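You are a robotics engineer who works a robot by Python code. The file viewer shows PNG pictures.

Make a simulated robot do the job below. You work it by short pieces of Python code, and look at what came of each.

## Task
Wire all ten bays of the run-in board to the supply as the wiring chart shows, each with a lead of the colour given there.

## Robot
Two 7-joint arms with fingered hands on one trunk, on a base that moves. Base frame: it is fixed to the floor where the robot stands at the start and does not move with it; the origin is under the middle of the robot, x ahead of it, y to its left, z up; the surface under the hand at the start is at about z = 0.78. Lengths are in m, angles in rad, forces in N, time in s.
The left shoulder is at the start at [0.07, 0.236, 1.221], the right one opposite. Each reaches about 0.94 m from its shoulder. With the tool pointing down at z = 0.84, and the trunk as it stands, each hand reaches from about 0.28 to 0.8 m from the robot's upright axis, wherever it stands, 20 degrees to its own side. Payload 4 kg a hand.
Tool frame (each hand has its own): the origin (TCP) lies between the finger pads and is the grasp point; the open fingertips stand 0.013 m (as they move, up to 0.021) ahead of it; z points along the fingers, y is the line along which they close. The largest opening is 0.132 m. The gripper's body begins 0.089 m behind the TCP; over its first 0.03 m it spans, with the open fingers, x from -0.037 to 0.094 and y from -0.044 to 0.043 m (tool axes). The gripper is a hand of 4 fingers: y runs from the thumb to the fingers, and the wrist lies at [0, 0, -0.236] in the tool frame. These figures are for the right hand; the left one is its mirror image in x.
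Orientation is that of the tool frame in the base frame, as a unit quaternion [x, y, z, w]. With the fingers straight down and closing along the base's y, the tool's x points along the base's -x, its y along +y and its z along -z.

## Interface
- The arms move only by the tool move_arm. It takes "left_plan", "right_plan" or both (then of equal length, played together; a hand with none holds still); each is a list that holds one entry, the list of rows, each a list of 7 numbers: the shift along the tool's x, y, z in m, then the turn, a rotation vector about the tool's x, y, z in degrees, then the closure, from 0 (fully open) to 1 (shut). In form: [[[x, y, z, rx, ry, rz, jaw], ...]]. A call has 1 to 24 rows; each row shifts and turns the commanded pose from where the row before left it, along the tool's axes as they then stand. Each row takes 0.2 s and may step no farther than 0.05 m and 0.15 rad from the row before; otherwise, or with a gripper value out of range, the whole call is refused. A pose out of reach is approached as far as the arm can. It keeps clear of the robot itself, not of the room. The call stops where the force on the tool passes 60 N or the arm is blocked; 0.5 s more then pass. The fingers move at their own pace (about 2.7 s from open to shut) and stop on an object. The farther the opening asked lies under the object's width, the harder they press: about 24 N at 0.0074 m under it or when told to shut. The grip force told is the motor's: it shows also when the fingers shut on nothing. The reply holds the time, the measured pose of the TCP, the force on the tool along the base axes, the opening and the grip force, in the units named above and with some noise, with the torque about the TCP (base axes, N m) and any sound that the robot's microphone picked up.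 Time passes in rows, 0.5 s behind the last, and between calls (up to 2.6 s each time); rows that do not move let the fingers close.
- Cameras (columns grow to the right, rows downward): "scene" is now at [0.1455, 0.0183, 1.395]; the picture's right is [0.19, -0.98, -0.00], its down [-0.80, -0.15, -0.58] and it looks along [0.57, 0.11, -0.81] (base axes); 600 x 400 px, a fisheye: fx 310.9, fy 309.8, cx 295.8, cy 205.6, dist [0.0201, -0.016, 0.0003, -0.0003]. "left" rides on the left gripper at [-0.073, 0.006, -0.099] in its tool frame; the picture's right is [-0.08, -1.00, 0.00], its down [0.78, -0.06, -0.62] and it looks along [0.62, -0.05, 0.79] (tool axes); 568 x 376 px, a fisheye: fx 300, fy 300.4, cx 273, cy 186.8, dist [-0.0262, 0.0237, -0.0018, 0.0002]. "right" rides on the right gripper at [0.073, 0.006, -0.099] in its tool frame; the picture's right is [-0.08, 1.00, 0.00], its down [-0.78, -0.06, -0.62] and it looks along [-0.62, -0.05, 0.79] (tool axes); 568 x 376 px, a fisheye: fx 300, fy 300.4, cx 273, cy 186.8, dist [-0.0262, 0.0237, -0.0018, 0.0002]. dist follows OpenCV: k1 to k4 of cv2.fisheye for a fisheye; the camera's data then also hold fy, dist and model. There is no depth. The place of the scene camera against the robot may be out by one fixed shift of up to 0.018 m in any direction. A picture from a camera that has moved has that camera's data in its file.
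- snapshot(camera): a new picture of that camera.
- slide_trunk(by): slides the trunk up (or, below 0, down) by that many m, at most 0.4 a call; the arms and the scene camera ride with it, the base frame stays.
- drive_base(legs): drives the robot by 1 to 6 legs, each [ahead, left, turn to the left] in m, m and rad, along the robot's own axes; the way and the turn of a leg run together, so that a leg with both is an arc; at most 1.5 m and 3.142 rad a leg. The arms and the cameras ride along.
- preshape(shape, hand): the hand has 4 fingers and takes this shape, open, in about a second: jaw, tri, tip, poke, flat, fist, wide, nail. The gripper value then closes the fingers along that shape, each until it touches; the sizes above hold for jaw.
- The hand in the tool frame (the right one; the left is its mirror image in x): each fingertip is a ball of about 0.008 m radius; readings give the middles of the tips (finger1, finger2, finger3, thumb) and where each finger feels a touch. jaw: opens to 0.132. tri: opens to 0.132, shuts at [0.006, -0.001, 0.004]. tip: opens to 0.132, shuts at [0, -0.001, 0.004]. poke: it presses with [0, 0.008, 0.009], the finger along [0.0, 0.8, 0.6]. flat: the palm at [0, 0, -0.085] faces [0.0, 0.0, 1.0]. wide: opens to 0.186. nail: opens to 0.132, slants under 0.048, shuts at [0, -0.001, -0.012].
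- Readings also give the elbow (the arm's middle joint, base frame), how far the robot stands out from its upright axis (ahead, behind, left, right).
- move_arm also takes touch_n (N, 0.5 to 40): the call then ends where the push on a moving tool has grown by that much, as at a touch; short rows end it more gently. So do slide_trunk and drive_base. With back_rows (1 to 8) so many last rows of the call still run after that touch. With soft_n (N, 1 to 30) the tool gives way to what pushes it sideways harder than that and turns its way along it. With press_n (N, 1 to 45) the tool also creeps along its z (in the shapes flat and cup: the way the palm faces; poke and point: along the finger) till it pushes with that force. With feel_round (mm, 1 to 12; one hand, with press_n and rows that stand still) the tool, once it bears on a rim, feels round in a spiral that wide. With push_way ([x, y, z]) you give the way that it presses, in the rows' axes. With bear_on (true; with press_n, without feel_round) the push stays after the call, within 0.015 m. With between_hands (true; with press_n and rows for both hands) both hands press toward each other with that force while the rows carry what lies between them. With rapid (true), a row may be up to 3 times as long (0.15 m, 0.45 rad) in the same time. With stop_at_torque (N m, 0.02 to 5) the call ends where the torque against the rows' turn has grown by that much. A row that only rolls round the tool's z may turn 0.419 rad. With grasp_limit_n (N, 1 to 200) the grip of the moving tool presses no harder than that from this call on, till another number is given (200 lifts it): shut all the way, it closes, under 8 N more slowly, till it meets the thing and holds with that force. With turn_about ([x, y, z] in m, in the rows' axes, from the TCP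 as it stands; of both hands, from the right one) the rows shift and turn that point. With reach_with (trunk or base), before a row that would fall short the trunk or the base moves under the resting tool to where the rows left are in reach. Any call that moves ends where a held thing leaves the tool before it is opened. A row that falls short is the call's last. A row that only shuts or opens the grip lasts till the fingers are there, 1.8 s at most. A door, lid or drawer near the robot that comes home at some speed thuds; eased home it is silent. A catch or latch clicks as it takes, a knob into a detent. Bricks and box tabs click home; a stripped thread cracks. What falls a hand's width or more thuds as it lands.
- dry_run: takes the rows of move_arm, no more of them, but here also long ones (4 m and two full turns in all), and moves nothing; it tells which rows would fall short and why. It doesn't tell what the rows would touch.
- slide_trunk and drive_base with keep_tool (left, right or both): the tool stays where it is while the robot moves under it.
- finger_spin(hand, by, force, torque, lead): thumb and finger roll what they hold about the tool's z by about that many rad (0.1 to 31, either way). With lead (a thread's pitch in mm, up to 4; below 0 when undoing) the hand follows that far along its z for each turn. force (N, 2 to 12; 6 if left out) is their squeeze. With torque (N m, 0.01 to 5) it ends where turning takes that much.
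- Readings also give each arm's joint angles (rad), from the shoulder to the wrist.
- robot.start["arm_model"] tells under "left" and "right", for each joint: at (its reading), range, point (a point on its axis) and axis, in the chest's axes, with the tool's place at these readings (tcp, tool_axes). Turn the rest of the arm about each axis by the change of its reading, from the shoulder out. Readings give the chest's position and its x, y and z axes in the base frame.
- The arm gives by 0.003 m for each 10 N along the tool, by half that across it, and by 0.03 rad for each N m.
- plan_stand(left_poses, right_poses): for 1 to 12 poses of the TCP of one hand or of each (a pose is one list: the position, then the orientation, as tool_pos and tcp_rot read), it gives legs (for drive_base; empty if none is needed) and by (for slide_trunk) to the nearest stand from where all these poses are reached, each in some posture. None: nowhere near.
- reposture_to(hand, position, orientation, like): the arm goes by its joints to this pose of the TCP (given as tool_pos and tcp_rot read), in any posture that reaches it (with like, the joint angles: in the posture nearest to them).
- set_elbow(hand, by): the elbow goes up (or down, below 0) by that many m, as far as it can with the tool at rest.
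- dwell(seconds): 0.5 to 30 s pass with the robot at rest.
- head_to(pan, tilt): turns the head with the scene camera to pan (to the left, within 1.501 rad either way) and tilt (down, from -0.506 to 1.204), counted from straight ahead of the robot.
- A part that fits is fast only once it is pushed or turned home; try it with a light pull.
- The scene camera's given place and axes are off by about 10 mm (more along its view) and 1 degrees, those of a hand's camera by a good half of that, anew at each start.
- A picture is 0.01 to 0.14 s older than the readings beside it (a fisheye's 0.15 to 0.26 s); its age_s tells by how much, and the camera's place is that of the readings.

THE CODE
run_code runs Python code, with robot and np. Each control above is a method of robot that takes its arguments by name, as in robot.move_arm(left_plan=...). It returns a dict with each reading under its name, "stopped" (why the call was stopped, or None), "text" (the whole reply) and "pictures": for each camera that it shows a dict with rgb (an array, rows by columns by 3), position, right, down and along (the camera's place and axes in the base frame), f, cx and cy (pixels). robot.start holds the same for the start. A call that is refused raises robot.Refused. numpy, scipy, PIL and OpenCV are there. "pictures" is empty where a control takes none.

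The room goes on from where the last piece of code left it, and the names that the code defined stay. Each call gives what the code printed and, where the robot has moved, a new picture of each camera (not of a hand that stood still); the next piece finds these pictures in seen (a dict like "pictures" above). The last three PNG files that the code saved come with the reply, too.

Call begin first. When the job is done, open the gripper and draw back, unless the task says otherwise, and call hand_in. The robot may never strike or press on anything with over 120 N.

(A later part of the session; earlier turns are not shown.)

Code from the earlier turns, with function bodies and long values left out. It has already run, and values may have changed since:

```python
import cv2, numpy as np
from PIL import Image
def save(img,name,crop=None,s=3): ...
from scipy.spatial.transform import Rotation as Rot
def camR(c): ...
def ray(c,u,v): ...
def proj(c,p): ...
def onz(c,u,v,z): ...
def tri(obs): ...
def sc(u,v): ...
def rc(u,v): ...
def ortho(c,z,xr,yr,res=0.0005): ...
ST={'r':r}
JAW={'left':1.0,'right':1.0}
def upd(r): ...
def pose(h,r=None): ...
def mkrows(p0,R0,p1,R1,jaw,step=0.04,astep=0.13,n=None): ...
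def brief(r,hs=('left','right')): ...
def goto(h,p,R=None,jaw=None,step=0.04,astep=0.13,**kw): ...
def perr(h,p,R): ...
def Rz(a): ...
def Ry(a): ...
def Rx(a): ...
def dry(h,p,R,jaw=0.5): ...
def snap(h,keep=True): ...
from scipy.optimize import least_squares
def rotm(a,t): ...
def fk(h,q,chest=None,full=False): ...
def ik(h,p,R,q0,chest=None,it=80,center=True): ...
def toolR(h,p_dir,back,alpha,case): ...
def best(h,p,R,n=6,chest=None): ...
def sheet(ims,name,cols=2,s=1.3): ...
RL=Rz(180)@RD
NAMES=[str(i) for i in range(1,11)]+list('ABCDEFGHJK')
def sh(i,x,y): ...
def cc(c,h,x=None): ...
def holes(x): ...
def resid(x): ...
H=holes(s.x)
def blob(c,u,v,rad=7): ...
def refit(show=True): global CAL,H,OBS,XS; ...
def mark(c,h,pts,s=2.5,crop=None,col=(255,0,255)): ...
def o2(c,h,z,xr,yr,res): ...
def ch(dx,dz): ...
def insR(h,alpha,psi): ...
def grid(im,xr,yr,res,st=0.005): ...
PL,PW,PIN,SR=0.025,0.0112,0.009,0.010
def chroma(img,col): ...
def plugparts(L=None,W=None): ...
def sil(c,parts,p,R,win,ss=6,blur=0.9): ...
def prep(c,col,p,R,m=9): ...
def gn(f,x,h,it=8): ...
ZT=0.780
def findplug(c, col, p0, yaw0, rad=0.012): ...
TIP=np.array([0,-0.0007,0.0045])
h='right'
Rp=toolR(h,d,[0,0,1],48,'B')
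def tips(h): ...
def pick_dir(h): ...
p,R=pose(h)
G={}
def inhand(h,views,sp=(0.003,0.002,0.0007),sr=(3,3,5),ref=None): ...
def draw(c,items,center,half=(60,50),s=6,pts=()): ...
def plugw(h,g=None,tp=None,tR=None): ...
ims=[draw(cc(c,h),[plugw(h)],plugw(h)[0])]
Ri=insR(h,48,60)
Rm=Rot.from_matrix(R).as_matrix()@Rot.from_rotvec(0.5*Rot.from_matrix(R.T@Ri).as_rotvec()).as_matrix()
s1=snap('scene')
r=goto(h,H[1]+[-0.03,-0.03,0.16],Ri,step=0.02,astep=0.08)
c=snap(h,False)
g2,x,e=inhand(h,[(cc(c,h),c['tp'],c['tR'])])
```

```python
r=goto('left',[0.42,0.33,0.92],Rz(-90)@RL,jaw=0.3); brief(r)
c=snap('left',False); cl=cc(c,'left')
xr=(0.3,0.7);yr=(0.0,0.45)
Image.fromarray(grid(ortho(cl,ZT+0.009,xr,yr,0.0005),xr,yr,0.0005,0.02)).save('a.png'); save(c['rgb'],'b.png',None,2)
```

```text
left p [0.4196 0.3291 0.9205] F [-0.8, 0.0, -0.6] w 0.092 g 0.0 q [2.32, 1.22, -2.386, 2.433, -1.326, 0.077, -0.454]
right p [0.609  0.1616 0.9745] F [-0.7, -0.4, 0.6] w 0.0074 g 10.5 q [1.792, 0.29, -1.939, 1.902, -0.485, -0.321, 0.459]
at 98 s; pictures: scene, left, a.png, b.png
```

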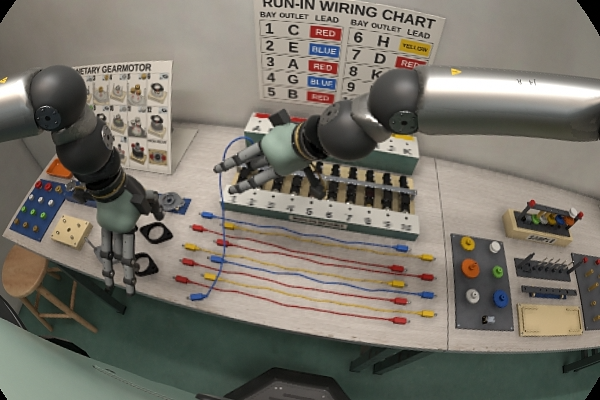

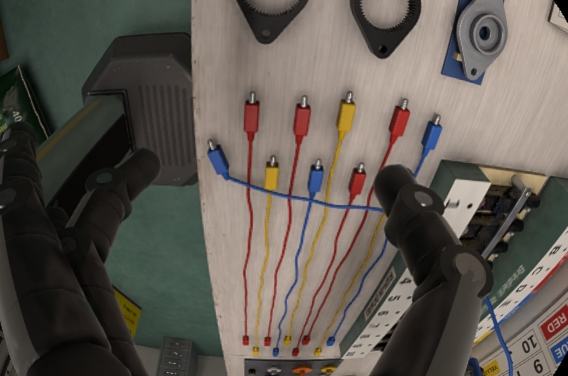

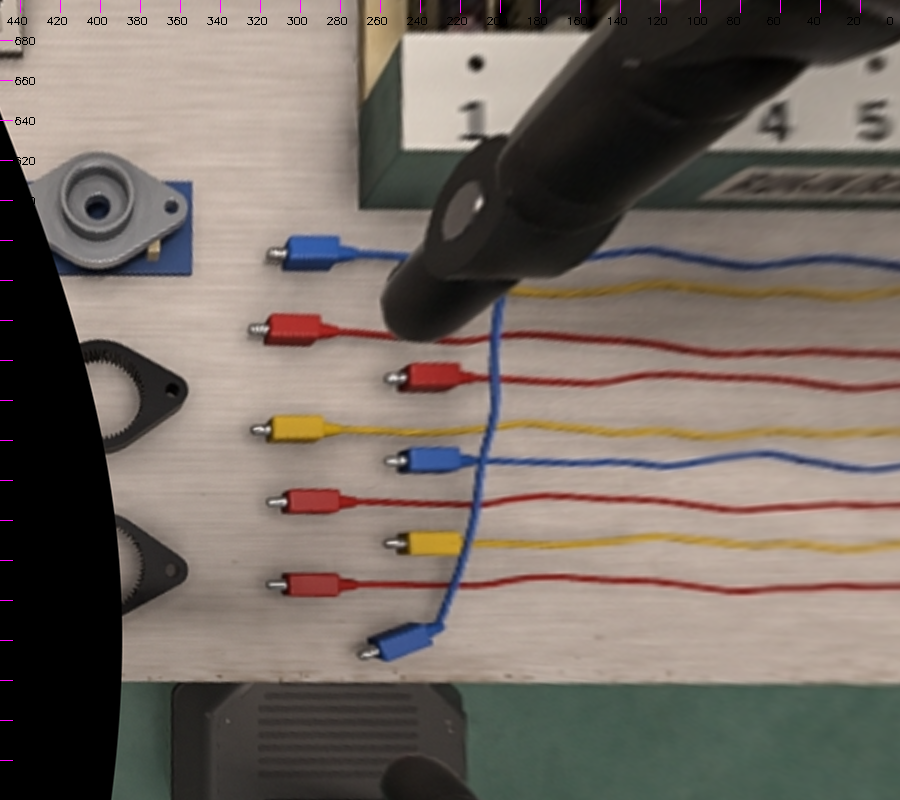

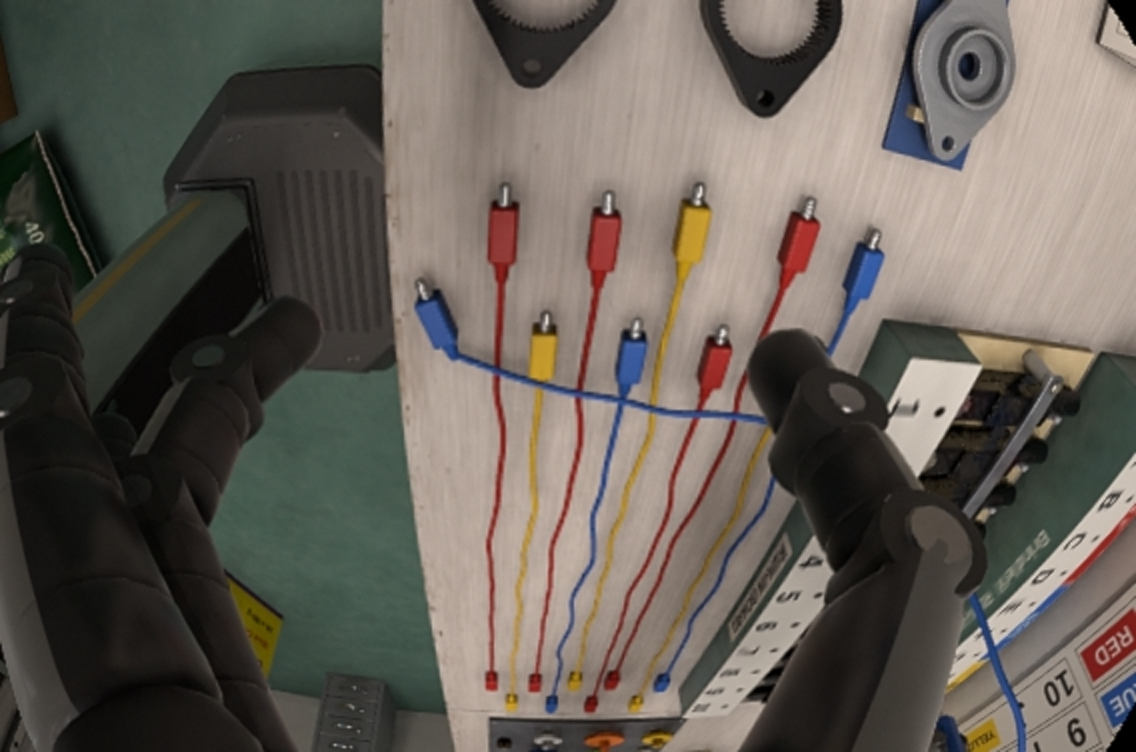

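```python
r=goto('right',[0.48,-0.08,0.92],Ri,step=0.015); brief(r)
h='left'
c=snap('left',False); x,e=findplug(cc(c,h),'blue',[0.382,0.247],100,0.02); print(x,e)
d=np.array([np.cos(np.radians(x[2])),np.sin(np.radians(x[2])),0])
Rp=toolR(h,d,[0,0,1],48,'B'); pc=np.array([x[0],x[1],ZT+0.012])-0.004*d
t=dry(h,pc-Rp@TIP+[0,0,0.04],Rp)['text'];print(t)
if 'every row' in t:
    r=goto(h,pc-Rp@TIP+[0,0,0.04],Rp,jaw=0.8,step=0.02,astep=0.1); brief(r); r=upd(robot.dwell(seconds=1.0))
    c=snap('left',False); x,e=findplug(cc(c,h),'blue',x,x[2]); print(x,e)
    Image.fromarray(draw(cc(c,h),[(np.r_[x[:2],ZT+PW/2],Rz(x[2]))],np.r_[x[:2],ZT])).save('a.png')
```

```text
left p [0.4197 0.3286 0.9205] F [0.0, -0.4, -0.5] w 0.0923 g 0.0 q [2.337, 1.21, -2.412, 2.426, -1.311, 0.079, -0.459]
right p [ 0.4784 -0.079   0.9198] F [-0.4, 0.2, -0.3] w 0.0075 g 10.2 q [1.667, 1.18, -2.129, 2.489, -0.347, -0.372, -0.138]
[  0.3786   0.2465 112.9901] 0.291034072637558
every row is in reach
left fingertips at the last pose, as now bent (base frame): [[0.284, 0.207, 0.86], [0.33, 0.223, 0.831], [0.297, 0.176, 0.829], [0.432, 0.265, 0.832]]
left p [0.3828 0.2416 0.836 ] F [0.5, 0.6, 0.5] w 0.0272 g 0.1 q [1.822, 0.059, -2.395, 2.07, -1.321, 0.337, 0.616]
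right p [ 0.4782 -0.0794  0.9202] F [-0.3, 0.1, -0.6] w 0.0075 g 10.5 q [1.667, 1.178, -2.129, 2.491, -0.347, -0.375, -0.138]
[  0.3775   0.25   110.7316] 0.198707714676857
at 107 s; pictures: scene, right, left, a.png
```

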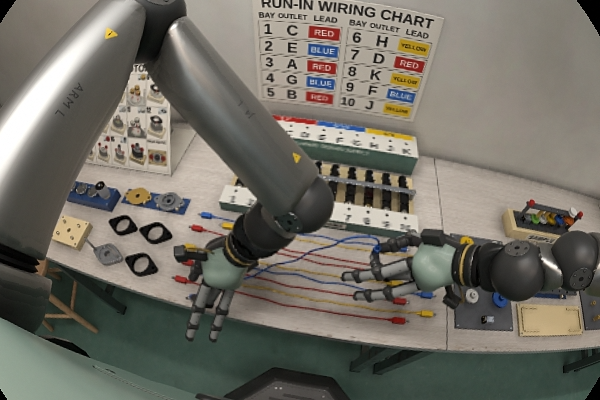

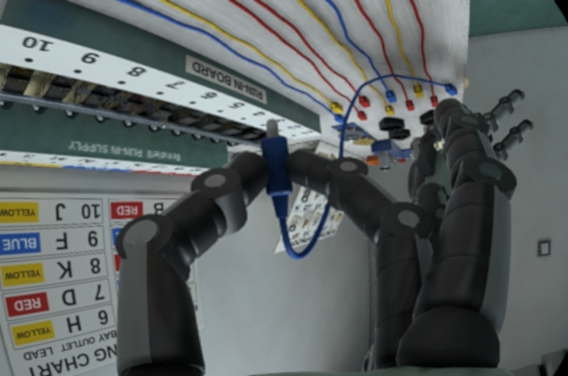

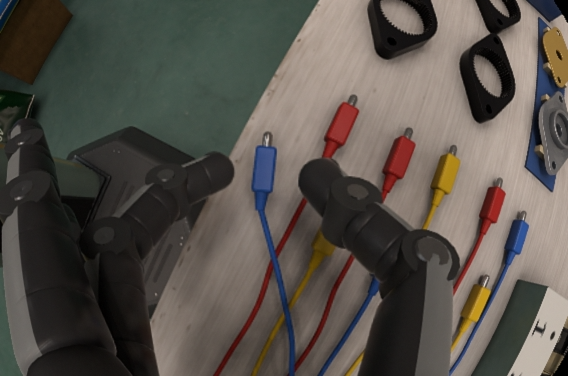

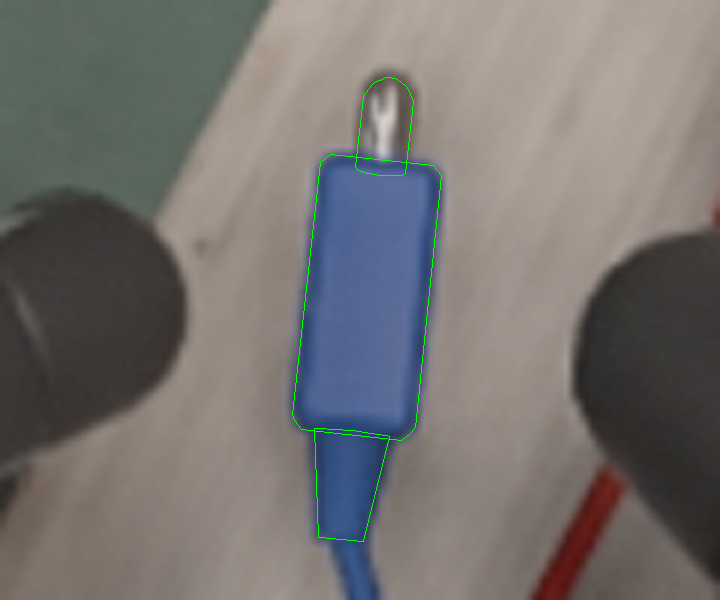

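```python
PL,PW=0.0255,0.0118; ZT=0.7803
ALPHA=50
def dvec(y): return np.array([np.cos(np.radians(y)),np.sin(np.radians(y)),0])
def hold(h,j,n=3,**kw):
    JAW[h]=j; return upd(robot.move_arm(**{h+'_plan':[[[0,0,0,0,0,0,j]]*n]},**kw))
def shift(h,dp,step=0.01,**kw):
    p,R=pose(h); return goto(h,p+np.array(dp,float),R,step=step,**kw)
def quiet(f,*a,**k):
    import io,contextlib
    with contextlib.redirect_stdout(io.StringIO()): return f(*a,**k)
def tipw(h):
    p,R=pose(h); return np.array(ST['r'][h+'_fingertips'])@R.T+p
def touchdown(h,depth=0.012,n=2.0,step=0.001):
    r=quiet(shift,h,[0,0,-depth],step=step,touch_n=n); return r
BACK=0.0035
def align(h,col,x,dz,alpha=None,back=None,keepR=False):
    back=BACK if back is None else back
    c=snap(h,False); x,e=findplug(cc(c,h),col,x,x[2],0.008); d=dvec(x[2])
    R=pose(h)[1] if keepR else toolR(h,d,[0,0,1],alpha or ALPHA,'B')
    pc=np.array([x[0],x[1],ZT+0.0118+dz])-back*d
    goto(h,pc-R@TIP,R,step=0.01)
    return x,e
def grab(h,col,x):
    c=snap(h,False); x,e=findplug(cc(c,h),col,x,x[2],0.008); p,R=pose(h)
    g=dict(col=col,R=R.T@Rz(x[2]),p=R.T@(np.r_[x[:2],ZT+PW/2]-p))
    print('plug rel. to pinch (along,side,up) mm',g['R'].T@(g['p']-TIP)*1000,'fit',round(e,3))
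    r=hold(h,1.0,4,grasp_limit_n=6); print('closed w',r[h+'_width'],'g',r[h+'_finger_force'],'F',r[h+'_mean force'],r.get(h+'_touch'))
    r=shift(h,[0,0,0.014],step=0.004)
    r=hold(h,1.0,4,grasp_limit_n=22); print('lifted w',r[h+'_width'],'g',r[h+'_finger_force'],r.get(h+'_touch'))
    c=snap(h,False); G[h]=g
    g2,dx,e=inhand(h,[(cc(c,h),c['tp'],c['tR'])],sp=(0.003,0.003,0.00005),sr=(0.3,0.3,5)); G[h]=g2; print('inhand',dx,e)
    return draw(cc(c,h),[plugw(h)],plugw(h)[0],s=5)
h='left'
hold(h,0.84)
x,e=align(h,'blue',x,0.016); x,e=align(h,'blue',x,0.005); print(x,e)
r=touchdown(h); print(r['stopped'],r[h+'_wrist_force'],r.get(h+'_touch')); print(tipw(h))
im=grab(h,'blue',x); Image.fromarray(im).save('a.png')
```

```text
[  0.3788   0.2502 110.8991] 0.16154833137989044
stopped in row 8 (left hand): the force on the tool changed by as much as was asked; the commanded pose now lies on the row's line, as far along as the tool got [0.2, -1.6, 3.0] [None, None, None, [0.0064, -0.0216, 0.0147]]
[[0.2844 0.2155 0.8185]
 [0.3651 0.2399 0.7908]
 [0.2965 0.183  0.7891]
 [0.4016 0.2526 0.7909]]
plug rel. to pinch (along,side,up) mm [ 3.7439  1.5836 -4.4554] fit 0.162
closed w 0.0089 g 2.4 F [0.31, 0.25, 1.47] [None, [-0.0014, 0.0053, 0.0055], None, [0.002, -0.0094, 0.0061]]
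lifted w 0.0081 g 10.1 [None, [0.0005, 0.0044, 0.0052], None, [0.0012, -0.0067, 0.0027]]
inhand [ 0.4289 -3.2781  0.0113 -0.17    0.2484  4.0766] 0.15506203483194433
at 118 s; pictures: scene, left, a.png
```

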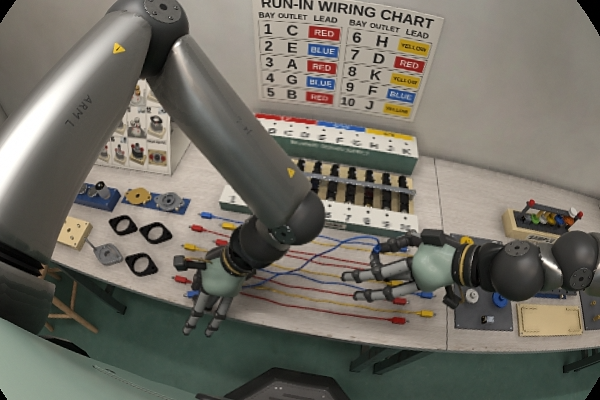

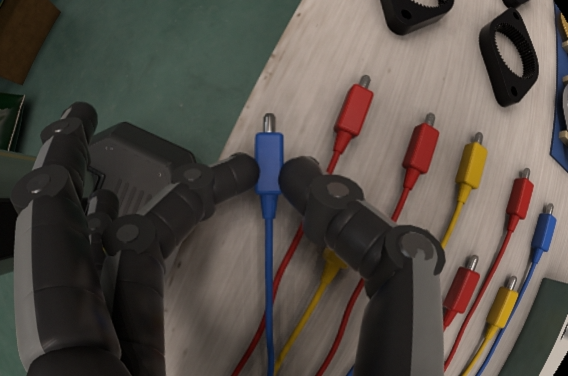

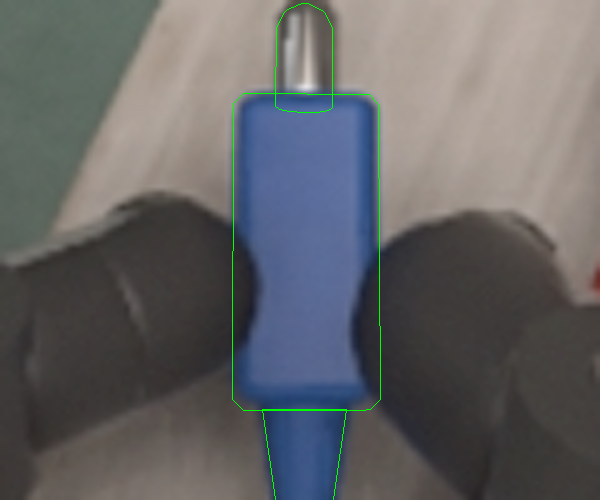

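```python
def goto2(pl,Rl,pr,Rr_,step=0.02,astep=0.08,**kw):
    a=pose('left');b=pose('right')
    if Rl is None: Rl=a[1]
    if Rr_ is None: Rr_=b[1]
    pl=np.array(pl,float);pr=np.array(pr,float)
    n=max(len(mkrows(*a,pl,Rl,0,step,astep)),len(mkrows(*b,pr,Rr_,0,step,astep)))
    A=mkrows(*a,pl,Rl,JAW['left'],n=n);B=mkrows(*b,pr,Rr_,JAW['right'],n=n)
    for i in range(0,n,24):
        r=upd(robot.move_arm(left_plan=[A[i:i+24]],right_plan=[B[i:i+24]],**kw))
        if r['stopped']: print('STOPPED',r['stopped']);break
    return r
def plugR(h,psi):
    s=-1 if h=='right' else 1
    b=np.array([-np.cos(np.radians(psi)),s*np.sin(np.radians(psi)),0]);x=np.array([0,0,-1.])
    return np.stack([x,np.cross(b,x),b],1)
def insRg(h,psi):
    U,_,Vt=np.linalg.svd(plugR(h,psi)@G[h]['R'].T); return U@Vt
def pinT(h): return G[h]['p']+G[h]['R']@np.array([PL/2+PIN,0,0])
# redo the right estimate with depth held at its pick value
h='right'; Rp0=toolR(h,dvec(-89.94),[0,0,1],48,'B')
G[h]=dict(col='blue',R=Rp0.T@Rz(-90.15),p=Rp0.T@(np.array([0.3854,-0.2188,0.7806+PW/2])-[0.3846,-0.2138,0.7952]))
c=snap(h,False); g2,dx,e=inhand(h,[(cc(c,h),c['tp'],c['tR'])],sp=(0.003,0.003,0.00005),sr=(0.3,0.3,5)); G[h]=g2; print(dx,e,g2['R'].T@(g2['p']-TIP))
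ims=[draw(cc(c,h),[plugw(h)],plugw(h)[0],s=5)]
r=shift('left',[0,-0.02,0.06],step=0.02)
r=goto2([0.50,0.26,1.02],insRg('left',55),[0.50,-0.08,1.02],insRg('right',55)); brief(r)
s1=snap('scene')
r=goto2([0.80,0.10,1.01],insRg('left',40),[0.64,-0.13,1.02],insRg('right',55)); brief(r)
h='left';c=snap(h,False); g2,dx,e=inhand(h,[(cc(c,h),c['tp'],c['tR'])],sp=(0.003,0.003,0.00005),sr=(0.3,0.3,5)); print(dx,e)
ims.append(draw(cc(c,h),[plugw(h)],plugw(h)[0],s=5))
sheet(ims,'a.png',2,1); save(s1['rgb'],'b.png',None,2)
```

```text
[-1.8783 -0.6453  0.0288  0.0513  0.4363  2.303 ] 0.21981324654291817 [ 0.0001 -0.0006 -0.0053]
left p [0.4487 0.2464 0.9515] F [0.3, 0.0, 0.7] w 0.0087 g 9.7 q [2.108, 1.134, -2.021, 2.513, -1.286, 0.038, 0.267]
right p [ 0.4894 -0.0792  0.969 ] F [1.1, -0.2, -0.1] w 0.0069 g 11.0 q [0.417, 0.763, -0.269, 2.517, -1.464, -0.353, 0.063]
left p [0.7979 0.0961 1.0123] F [0.1, -0.1, -0.5] w 0.0087 g 10.1 q [1.751, 0.74, -1.862, 1.681, -0.548, -0.148, 0.182]
right p [ 0.6406 -0.1311  1.0202] F [-0.9, -0.3, 0.2] w 0.0076 g 11.1 q [0.899, 0.916, -0.618, 2.032, -1.246, -0.108, -0.103]
[ 1.1542  0.4107  0.0086 -0.1141  0.1194 -0.5581] 0.16381942621588186
at 131 s; pictures: scene, right, left, a.png, b.png
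```

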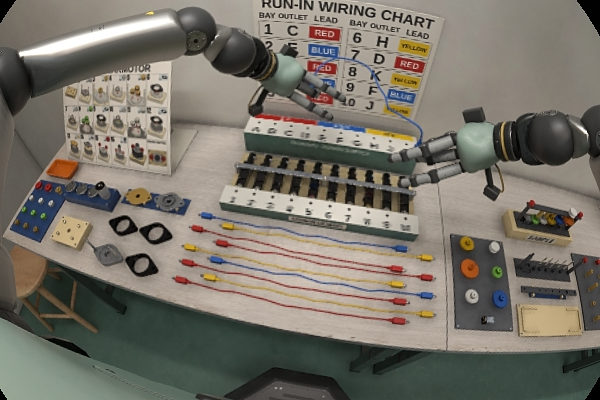

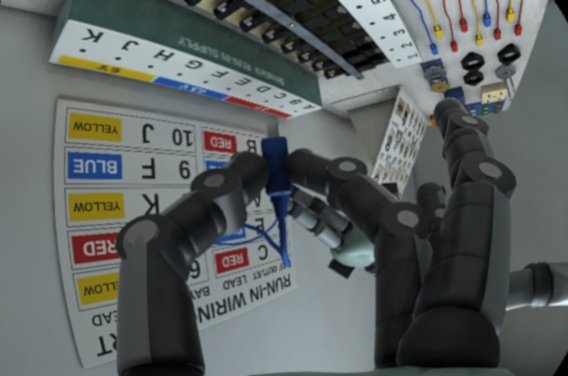

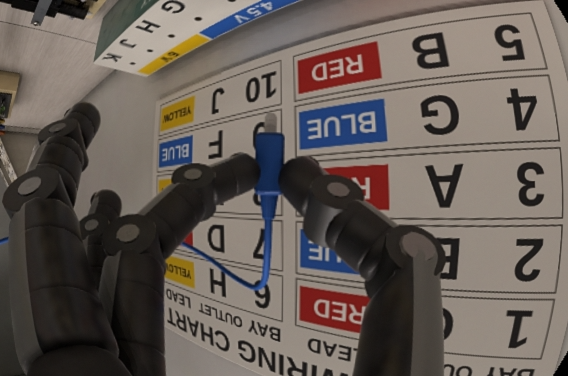

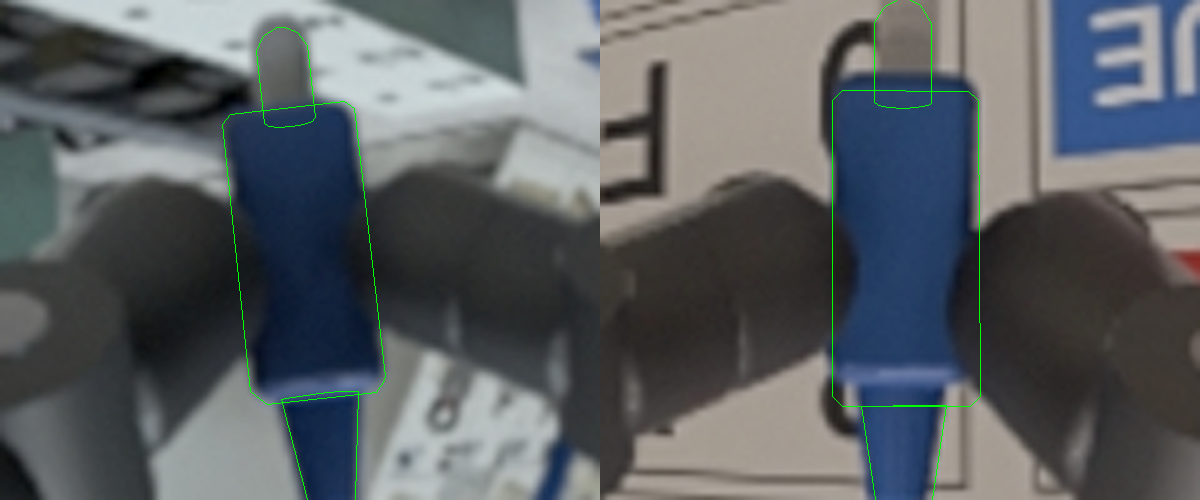

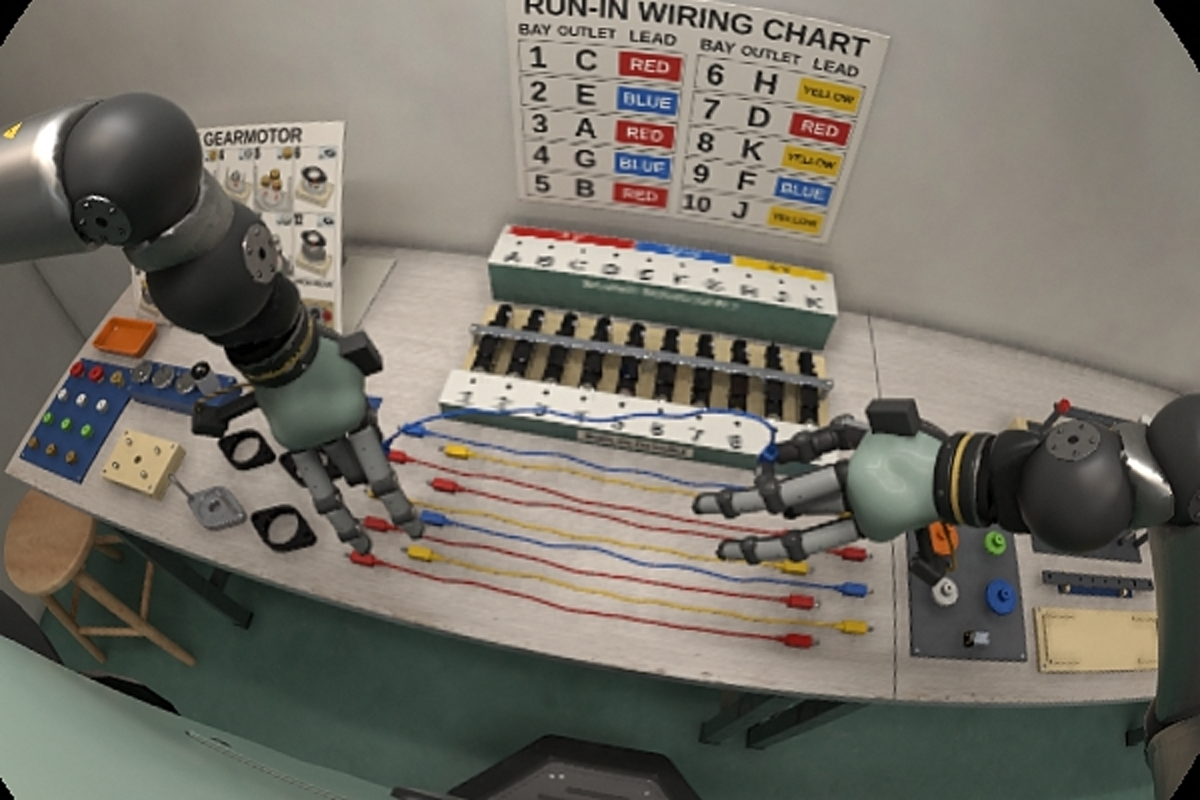

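```python
print(ST['r']['right_elbow'],ST['r']['left_elbow'])
h='left';G[h]=g2
Ri=insRg(h,40); k=NAMES.index('E')
Ro=insRg('right',75)
print(dry('right',[0.78,-0.11,0.96],Ro)['text'])
r=goto2(H[k]+[0,0,0.05]-Ri@pinT(h),Ri,[0.78,-0.11,0.96],Ro); brief(r)
r=goto(h,H[k]+[0,0,0.012]-Ri@pinT(h),Ri,step=0.01); brief(r);print(ST['r']['right_elbow'],ST['r']['left_elbow'])
cl=snap('left',False);cr=snap('right',False)
pw=plugw('left')
ims=[draw(cc(cl,'left'),[pw],pw[0]-[0,0,0.015],(70,60),5,H),draw(cc(cr,'right'),[pw],pw[0]-[0,0,0.01],(35,30),10,H)]
sheet(ims,'a.png',2,1)
```

```text
[0.3316, -0.4991, 1.1026] [0.4163, 0.4503, 1.2667]
every row is in reach
right fingertips at the last pose, as now bent (base frame): [[0.702, -0.102, 0.943], [0.772, -0.104, 0.957], [0.711, -0.072, 0.977], [0.794, -0.111, 0.958]]
left p [0.8466 0.063  0.9321] F [0.0, -0.1, 0.3] w 0.0087 g 10.0 q [1.58, 0.553, -1.876, 1.391, -0.417, -0.108, 0.096]
right p [ 0.7821 -0.109   0.9585] F [0.0, -0.6, 0.5] w 0.0076 g 10.6 q [1.283, 0.534, -1.042, 0.995, -1.264, 0.264, -0.899]
left p [0.8449 0.0635 0.8921] F [-0.3, 1.0, 0.4] w 0.0087 g 10.4 q [1.538, 0.531, -1.927, 1.351, -0.34, -0.099, 0.077]
right p [ 0.783  -0.1091  0.9583] F [0.6, 0.1, 1.1] w 0.0076 g 10.3 q [1.302, 0.543, -1.082, 1.002, -1.244, 0.291, -0.881]
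[0.4456, -0.3905, 1.151] [0.4562, 0.385, 1.2024]
at 137 s; pictures: scene, right, left, a.png
```

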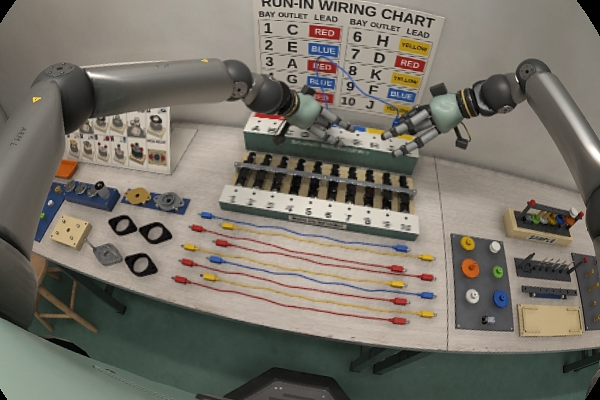

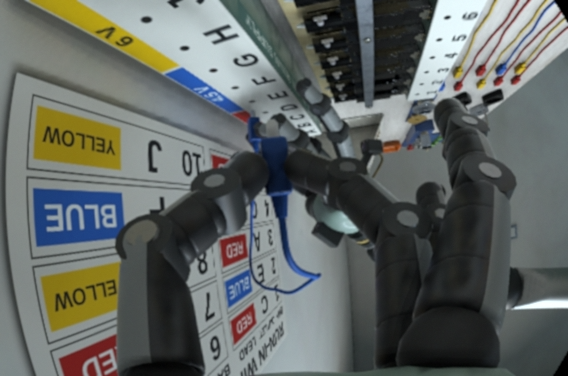

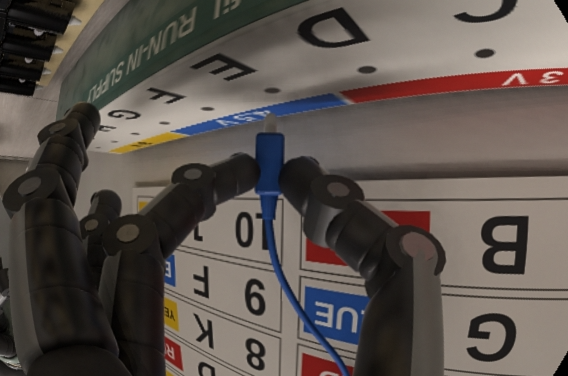

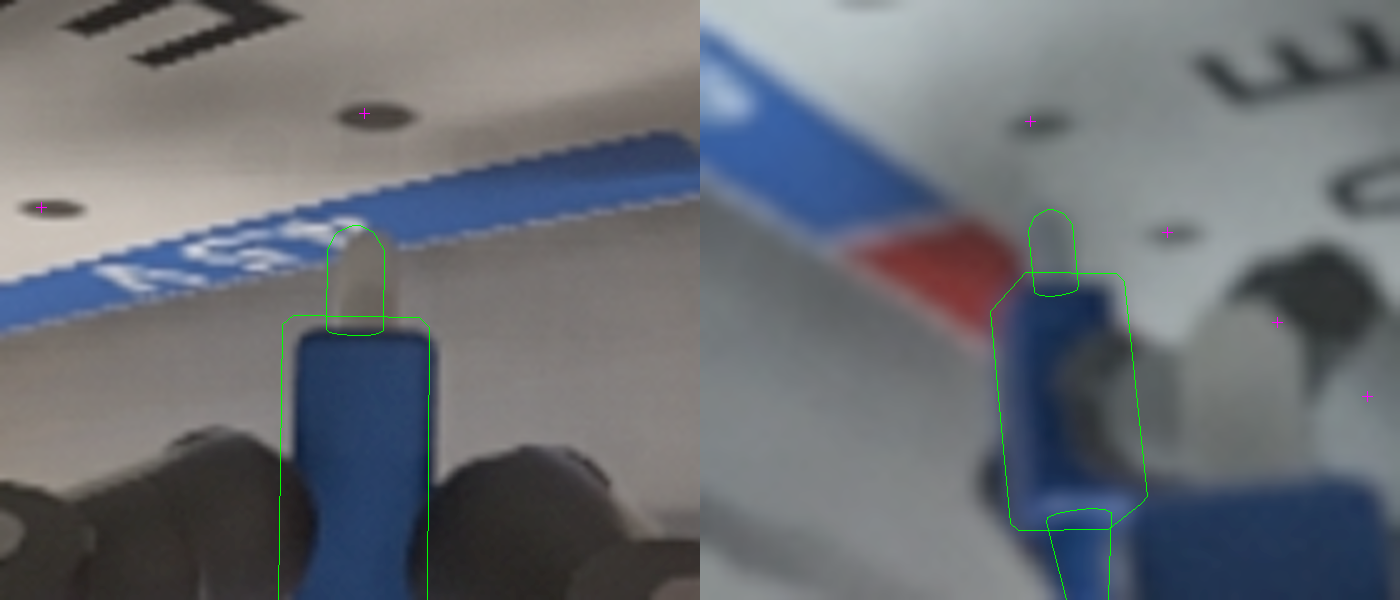

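```python
FILLED=set()
def holeblob(c,k):
    # centroid of a hole in a picture rectified on the panel
    p=H[k];res=0.0002;xr=(p[0]-0.009,p[0]+0.009);yr=(p[1]-0.009,p[1]+0.009)
    uv=proj(c,p)
    if not(8<uv[0]<560 and 8<uv[1]<368): return None
    o=ortho(c,p[2],xr,yr,res).astype(float);g=o.mean(2)
    I,J=np.mgrid[:g.shape[0],:g.shape[1]];X=xr[1]-I*res-p[0];Y=yr[1]-J*res-p[1];rr=np.hypot(X,Y)
    bg=np.percentile(g,70);near=rr<0.004;mn=g[near].min()
    if bg<55 or mn>0.78*bg: return None
    m=np.clip(bg-g-0.45*(bg-mn),0,0.3*(bg-mn));n,lab=cv2.connectedComponents((m>0).astype(np.uint8))
    mk=lab==lab[near][np.argmin(g[near])]
    if mk[0].any() or mk[-1].any() or mk[:,0].any() or mk[:,-1].any(): return None
    area=mk.sum()*res*res*1e6
    if not 14<area<60: return None
    m=m*mk;return proj(c,p+[(m*X).sum()/m.sum(),(m*Y).sum()/m.sum(),0])
def moved(c,x,piv):
    Rm=Rot.from_rotvec(x[3:]).as_matrix();d=dict(c);d['position']=piv+Rm@(c['position']-piv)+x[:3]
    for a in('right','down','along'): d[a]=Rm@c[a]
    return d
def locate(c,h,maxd=0.33):
    c2=cc(c,h);ob=[]
    for k in range(20):
        if k in FILLED or np.linalg.norm(H[k]-c2['position'])>maxd: continue
        b=holeblob(c2,k)
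        if b is not None: ob.append((k,b))
    if not ob: return c2,c['tp'],c['tR'],np.zeros(6),[]
    f=lambda x:np.r_[np.ravel([proj(moved(c2,x,c['tp']),H[k])-b for k,b in ob])/0.3,x[:3]/0.001,x[3:]/0.004]
    s=least_squares(f,np.zeros(6),loss='soft_l1',x_scale=[1e-3]*3+[4e-3]*3)
    return moved(c2,s.x,c['tp']),c['tp']+s.x[:3],Rot.from_rotvec(s.x[3:]).as_matrix()@c['tR'],s.x,[NAMES[k] for k,b in ob]
def inhand2(h,views,st=(0.0008,0.0015,0.0003),sr=(1.5,6,6),ref=None):
    g=ref or G0[h];parts=plugparts()[:2]
    def G_(x):
        R=g['R']@Rot.from_rotvec(np.radians(x[3:6])).as_matrix()
        return TIP+R@g['R'].T@(g['p']-TIP)+g['R']@x[:3],R
    def P_(x,tp,tR): p,R=G_(x); return tp+tR@p,tR@R
    x=np.zeros(6)
    for rep in range(2):
        pre=[]
        for c,tp,tR in views:
            win,t,w=prep(c,g['col'],*P_(x,tp,tR))
            img=c['rgb'][win[1]:win[3],win[0]:win[2]].astype(float)
            # leave out where the two fingertips are
            Y,X=np.mgrid[win[1]:win[3],win[0]:win[2]]
            for q,rad in(([0,0.012,0.005],0.0085),([0,-0.013,0.004],0.0102)):
                qw=tp+tR@np.array(q);u=proj(c,qw);w=w*(np.hypot(X-u[0],Y-u[1])>rad/np.linalg.norm(qw-c['position'])*300)
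            pre.append((c,tp,tR,win,t,w))
        f=lambda x:np.concatenate([((sil(c,parts,*P_(x,tp,tR),win)-t)*w).ravel() for c,tp,tR,win,t,w in pre]+[0.7*x/np.r_[st,sr]])
        x,rs=gn(f,x,[.0002,.0002,.0002,1,1.5,1])
    g2=dict(g);g2['p'],g2['R']=G_(x)
    return g2,x*[1e3,1e3,1e3,1,1,1],float(np.sqrt((rs**2).sum()/sum(q[4].sum() for q in pre)))
G0={h:dict(G[h]) for h in G}
G0['left']['p']=G0['left']['p']-G0['left']['R']@np.array([0.00115,0.0004,0])
a=locate(cl,'left');b=locate(cr,'right');print(a[3:],b[3:])
for views in ([a[:3]],[a[:3],(b[0],a[1],a[2])]):
    g2,dx,e=inhand2('left',views);pw=plugw('left',g2,a[1],a[2]);print(dx,e,'pin-hole',(pw[0]+pw[1][:,0]*(PL/2+PIN)-H[k])*1000,pw[1][:,0])
    if len(views)==1: ims=[draw(a[0],[pw],pw[0],(70,60),5,H),draw(b[0],[pw],pw[0]-[0,0,0.005],(35,30),10,H)]
sheet(ims,'a.png',2,1)
```

```text
(array([-0.0016, -0.    ,  0.0001, -0.0005,  0.0005,  0.0038]), ['C', 'D', 'E', 'F', 'G', 'H', 'J', 'K']) (array([ 0.0012, -0.0019,  0.0001, -0.0015, -0.0004,  0.0018]), ['6', 'F', 'G', 'H', 'J'])
[-0.484  -0.0212  0.0103 -2.2545 -0.4701 -0.1449] 0.2824102033183473 pin-hole [-2.4754  0.7822 12.5868] [-0.0057  0.0056 -1.    ]
[ 0.1887 -0.2355 -2.8938 -1.4882  0.1289 -0.4647] 0.3097118444949185 pin-hole [ 0.1673 -1.0483 11.971 ] [ 0.0059  0.0033 -1.    ]
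at 137 s; pictures: a.png
```

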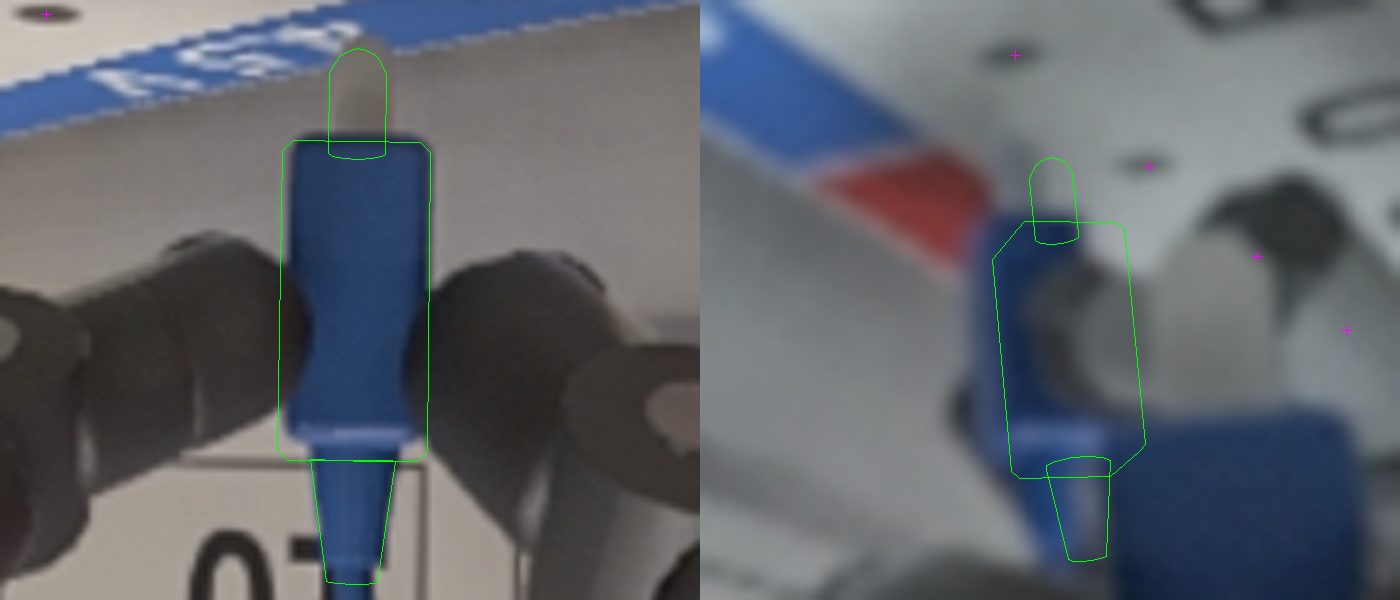

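```python
g2,dx,e=inhand2('left',[a[:3]]);pw=plugw('left',g2,a[1],a[2])
win,t,w=prep(a[0],'blue',*pw);s0=sil(a[0],plugparts()[:2],*pw,win)
img=cl['rgb'][win[1]:win[3],win[0]:win[2]]
g3=lambda z:np.repeat((np.clip(z,0,1)*255).astype(np.uint8)[...,None],3,2)
im=np.hstack([img,g3(t),g3(s0),g3(0.5+0.5*(s0-t)*w)])
Image.fromarray(cv2.resize(im,None,fx=6,fy=6,interpolation=cv2.INTER_NEAREST)).save('a.png');print(win)
```

```text
(244, 124, 293, 232)
at 137 s; pictures: a.png
```

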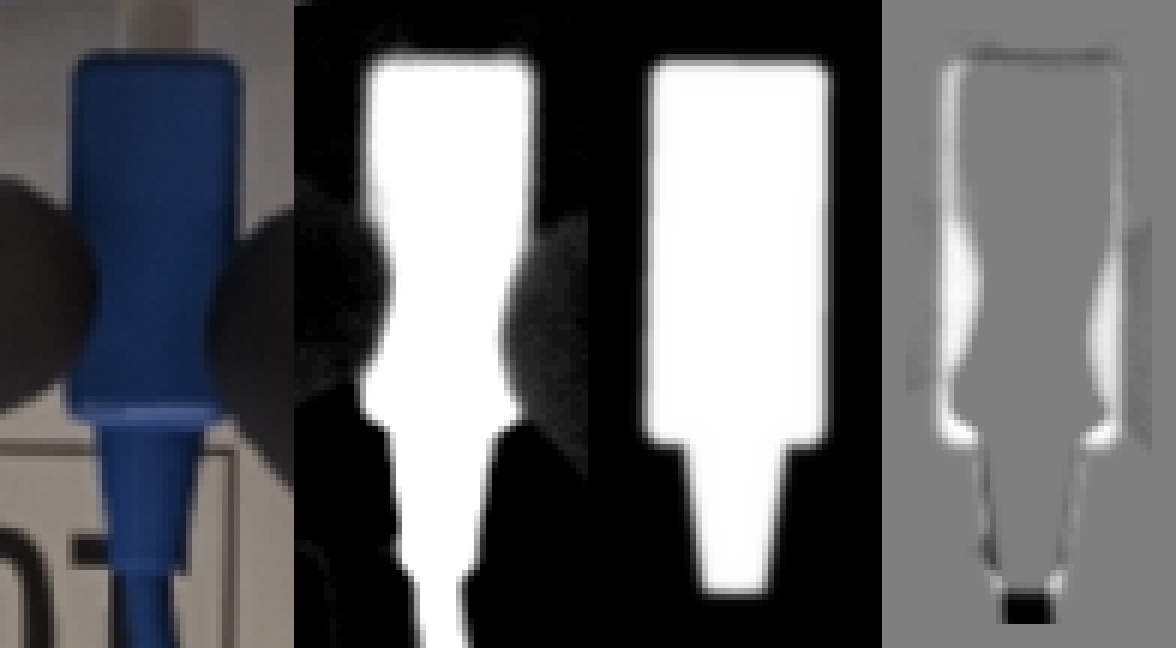

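```python
PL,PW,PIN,SR=0.025,0.0112,0.0092,0.010
def prep(c,col,p,R,m=9):
    parts=plugparts()[:2];uv=proj(c,np.vstack(parts)@R.T+p)
    win=(max(0,int(uv[:,0].min())-m),max(0,int(uv[:,1].min())-m),min(568,int(uv[:,0].max())+m+1),min(376,int(uv[:,1].max())+m+1))
    img=c['rgb'][win[1]:win[3],win[0]:win[2]];ch=chroma(img,col)
    s0=sil(c,parts,p,R,win)
    hi=np.percentile(ch[s0>0.8],55);lo=np.percentile(ch[s0<0.02],45)
    t=np.clip(((ch-lo)/(hi-lo)-0.15)/0.65,0,1)
    w=cv2.dilate((s0>0.3).astype(np.uint8),np.ones((9,9),np.uint8)).astype(np.float32)
    Y,X=np.mgrid[win[1]:win[3],win[0]:win[2]]
    u0=proj(c,p);u1=proj(c,p-R[:,0]*(PL/2+SR-0.002));d=(u1-u0)/np.linalg.norm(u1-u0)
    w*=((X-u1[0])*d[0]+(Y-u1[1])*d[1])<0
    return win,t,w
def setdepth(g,dep=-0.0065):
    q=g['R'].T@(g['p']-TIP);q[2]=dep;g['p']=TIP+g['R']@q
for hh in G0: setdepth(G0[hh])
def pinw(h,g,tp,tR): pw=plugw(h,g,tp,tR); return pw[0]+pw[1][:,0]*(PL/2+PIN)
for views in ([a[:3]],[a[:3],(b[0],a[1],a[2])]):
    g2,dx,e=inhand2('left',views);pw=plugw('left',g2,a[1],a[2]);print(dx,e,'pin-hole',(pinw('left',g2,a[1],a[2])-H[k])*1000,pw[1][:,0])
    if len(views)==1: ims=[draw(a[0],[pw],pw[0],(70,60),5,H),draw(b[0],[pw],pw[0]-[0,0,0.005],(35,30),10,H)]
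sheet(ims,'a.png',2,1)
```

```text
[ 0.3281 -0.1978  0.0474 -1.1745 -0.2813 -0.3804] 0.19926746624969244 pin-hole [-0.6581 -0.43   11.8369] [-0.0005  0.0067 -1.    ]
[ 0.5083 -0.3087 -1.4567 -0.6618 -1.8761 -0.3235] 0.21970593247268086 pin-hole [-0.0296 -0.9289 11.4874] [-0.0225  0.0238 -0.9995]
at 137 s; pictures: a.png
```

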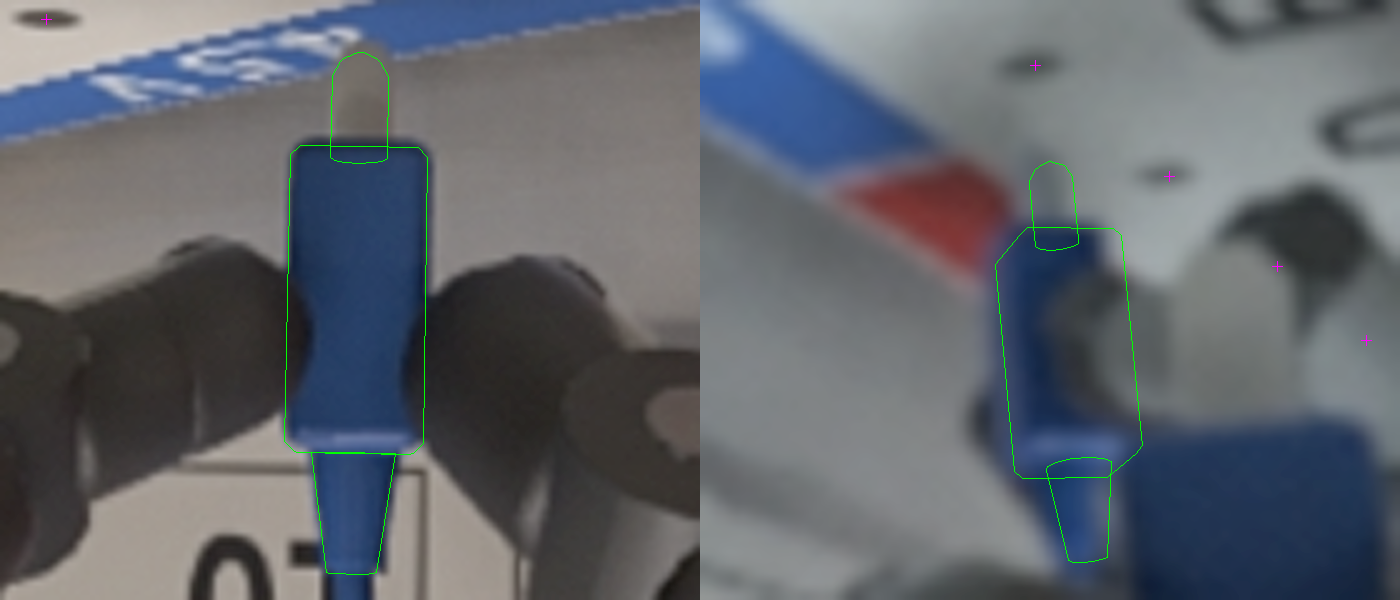

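```python
g2,dx,e=inhand2('left',[a[:3]]);pw=plugw('left',g2,a[1],a[2])
win,t,w=prep(a[0],'blue',*pw);s0=sil(a[0],plugparts()[:2],*pw,win)
img=cl['rgb'][win[1]:win[3],win[0]:win[2]]
im=np.hstack([img,g3(t),g3(s0),g3(0.5+0.5*(s0-t)*w)])
Image.fromarray(cv2.resize(im,None,fx=5,fy=5,interpolation=cv2.INTER_NEAREST)).save('b.png')
h='left';G[h]=g2
def aim(h,k,show=True):
    c=snap(h,False);a=locate(c,h);g2,dx,e=inhand2(h,[a[:3]]);G[h]=g2
    err=pinw(h,g2,a[1],a[2])-H[k];pw=plugw(h,g2,a[1],a[2])
    if show: print('pin-hole',(err*1000).round(2),'axis',pw[1][:,0].round(3),'dx',dx.round(1),'fit',round(e,2),'corr',(a[3][:3]*1000).round(1),''.join(a[4]))
    return err,draw(a[0],[pw],pw[0]+pw[1][:,0]*0.008,(70,60),4,H)
ims=[]
r=shift(h,[0.0002,0.0006,-0.008],step=0.004); err,im=aim(h,k); ims.append(im)
r=shift(h,[-err[0],-err[1],-err[2]+0.0015],step=0.002); err,im=aim(h,k); ims.append(im)
sheet(ims,'a.png',2,1)
```

```text
pin-hole [-0.31  0.24  3.24] axis [ 0.05  -0.027 -0.998] dx [ 0.7  0.3  0.1 -1.3  3.2 -0.7] fit 0.25 corr [-1.9  0.2 -0.4] CDEFGHJ
pin-hole [-0.83  0.31  0.61] axis [ 0.041 -0.025 -0.999] dx [ 1.2  0.8  2.3 -1.1  2.6 -0.6] fit 0.3 corr [-1.2  0.2 -0.5] CFG
at 140 s; pictures: scene, left, b.png, a.png
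```

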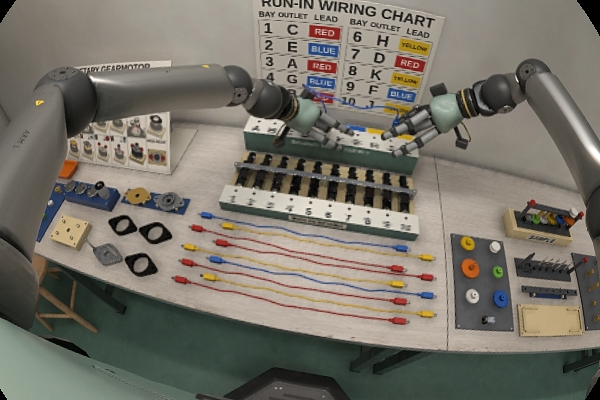

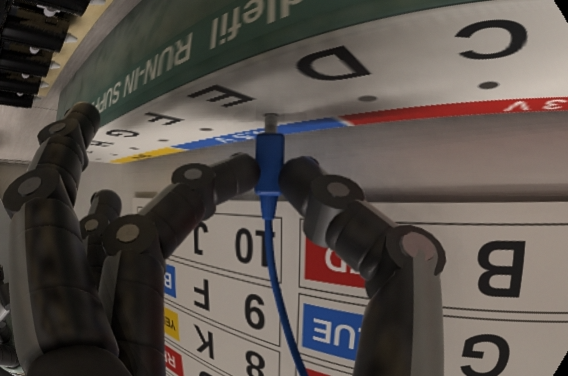

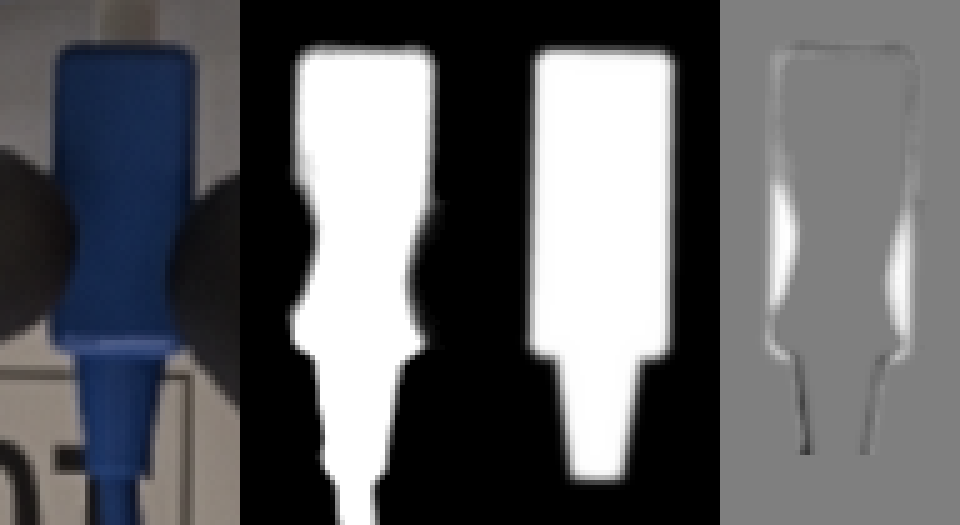

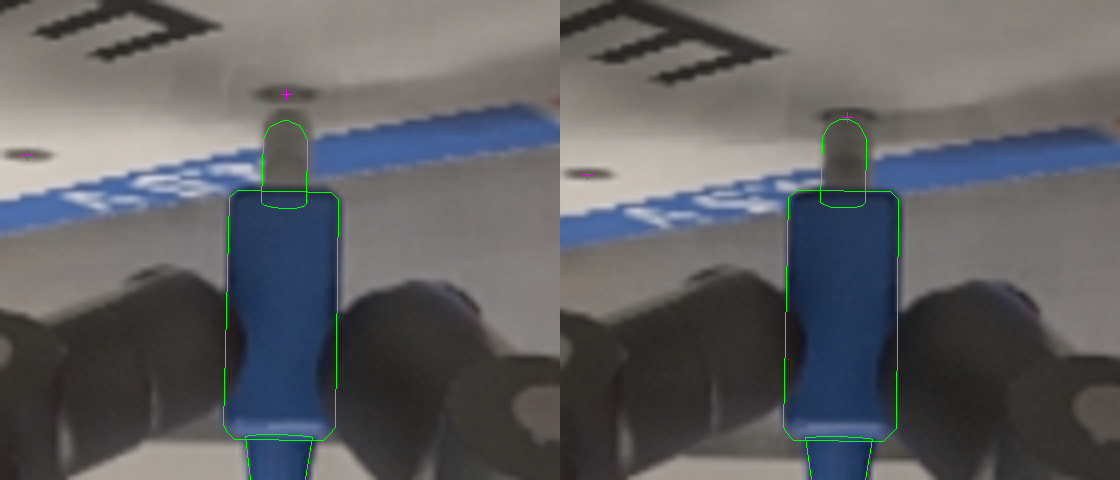

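```python
PL,PIN=0.0246,0.010
def plugparts(L=None,W=None):
    L=L or PL;W=W or PW
    b=0.0008
    box=np.array([[sx*(L/2-b*(k!=0)),sy*(W/2-b*(k!=1)),sz*(W/2-b*(k!=2))] for sx in(-1,1) for sy in(-1,1) for sz in(-1,1) for k in range(3)])
    a=np.linspace(0,2*np.pi,12,endpoint=False);ring=lambda x,r:np.stack([np.full(12,x),r*np.cos(a),r*np.sin(a)],1)
    cone=np.r_[ring(-L/2,0.0038),ring(-L/2-SR,0.0026)]
    pin=np.r_[ring(L/2,0.0025),ring(L/2+PIN-0.002,0.0025),ring(L/2+PIN-0.0007,0.0017),ring(L/2+PIN,0.0005)]
    return box,cone,pin
def force(h,t=0.5):
    r=upd(robot.dwell(seconds=t)); return np.array(r[h+'_mean force'])
def sounds(r): return [l for l in r['text'].split('\n') if 'sound' in l or 'click' in l or 'thud' in l]
def rel(h,dp,n=1,**kw):
    p,R=pose(h); row=[float(v) for v in R.T@np.array(dp,float)/n]+[0,0,0,JAW[h]]
    return upd(robot.move_arm(**{h+'_plan':[[row]*n]},**kw))
z0=pose(h)[0].copy();print(force(h));ims=[]
for i in range(4):
    r=rel(h,[0,0,-0.0015],1); s_=sounds(r); F=force(h); print(((pose(h)[0]-z0)*1000).round(1),F,ST['r'][h+'_width'],s_)
    c=snap(h,False); ims.append(cv2.resize(c['rgb'][90:230,200:340],None,fx=3,fy=3,interpolation=cv2.INTER_CUBIC))
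    if F[2]>3.5: break
sheet(ims,'a.png',4,1)
```

```text
[-0.75  0.02  0.12]
[-0.1 -0.1 -1.6] [-0.06  0.06  1.53] 0.0088 []
[-0.2  1.2 -2.2] [-0.56 -0.11  2.42] 0.0081 []
[-1.9 -0.1 -3.5] [-0.55  0.25  3.41] 0.0081 []
[-0.7 -0.8 -3.5] [-1.    0.17  4.95] 0.0081 []
at 148 s; pictures: scene, left, a.png
```

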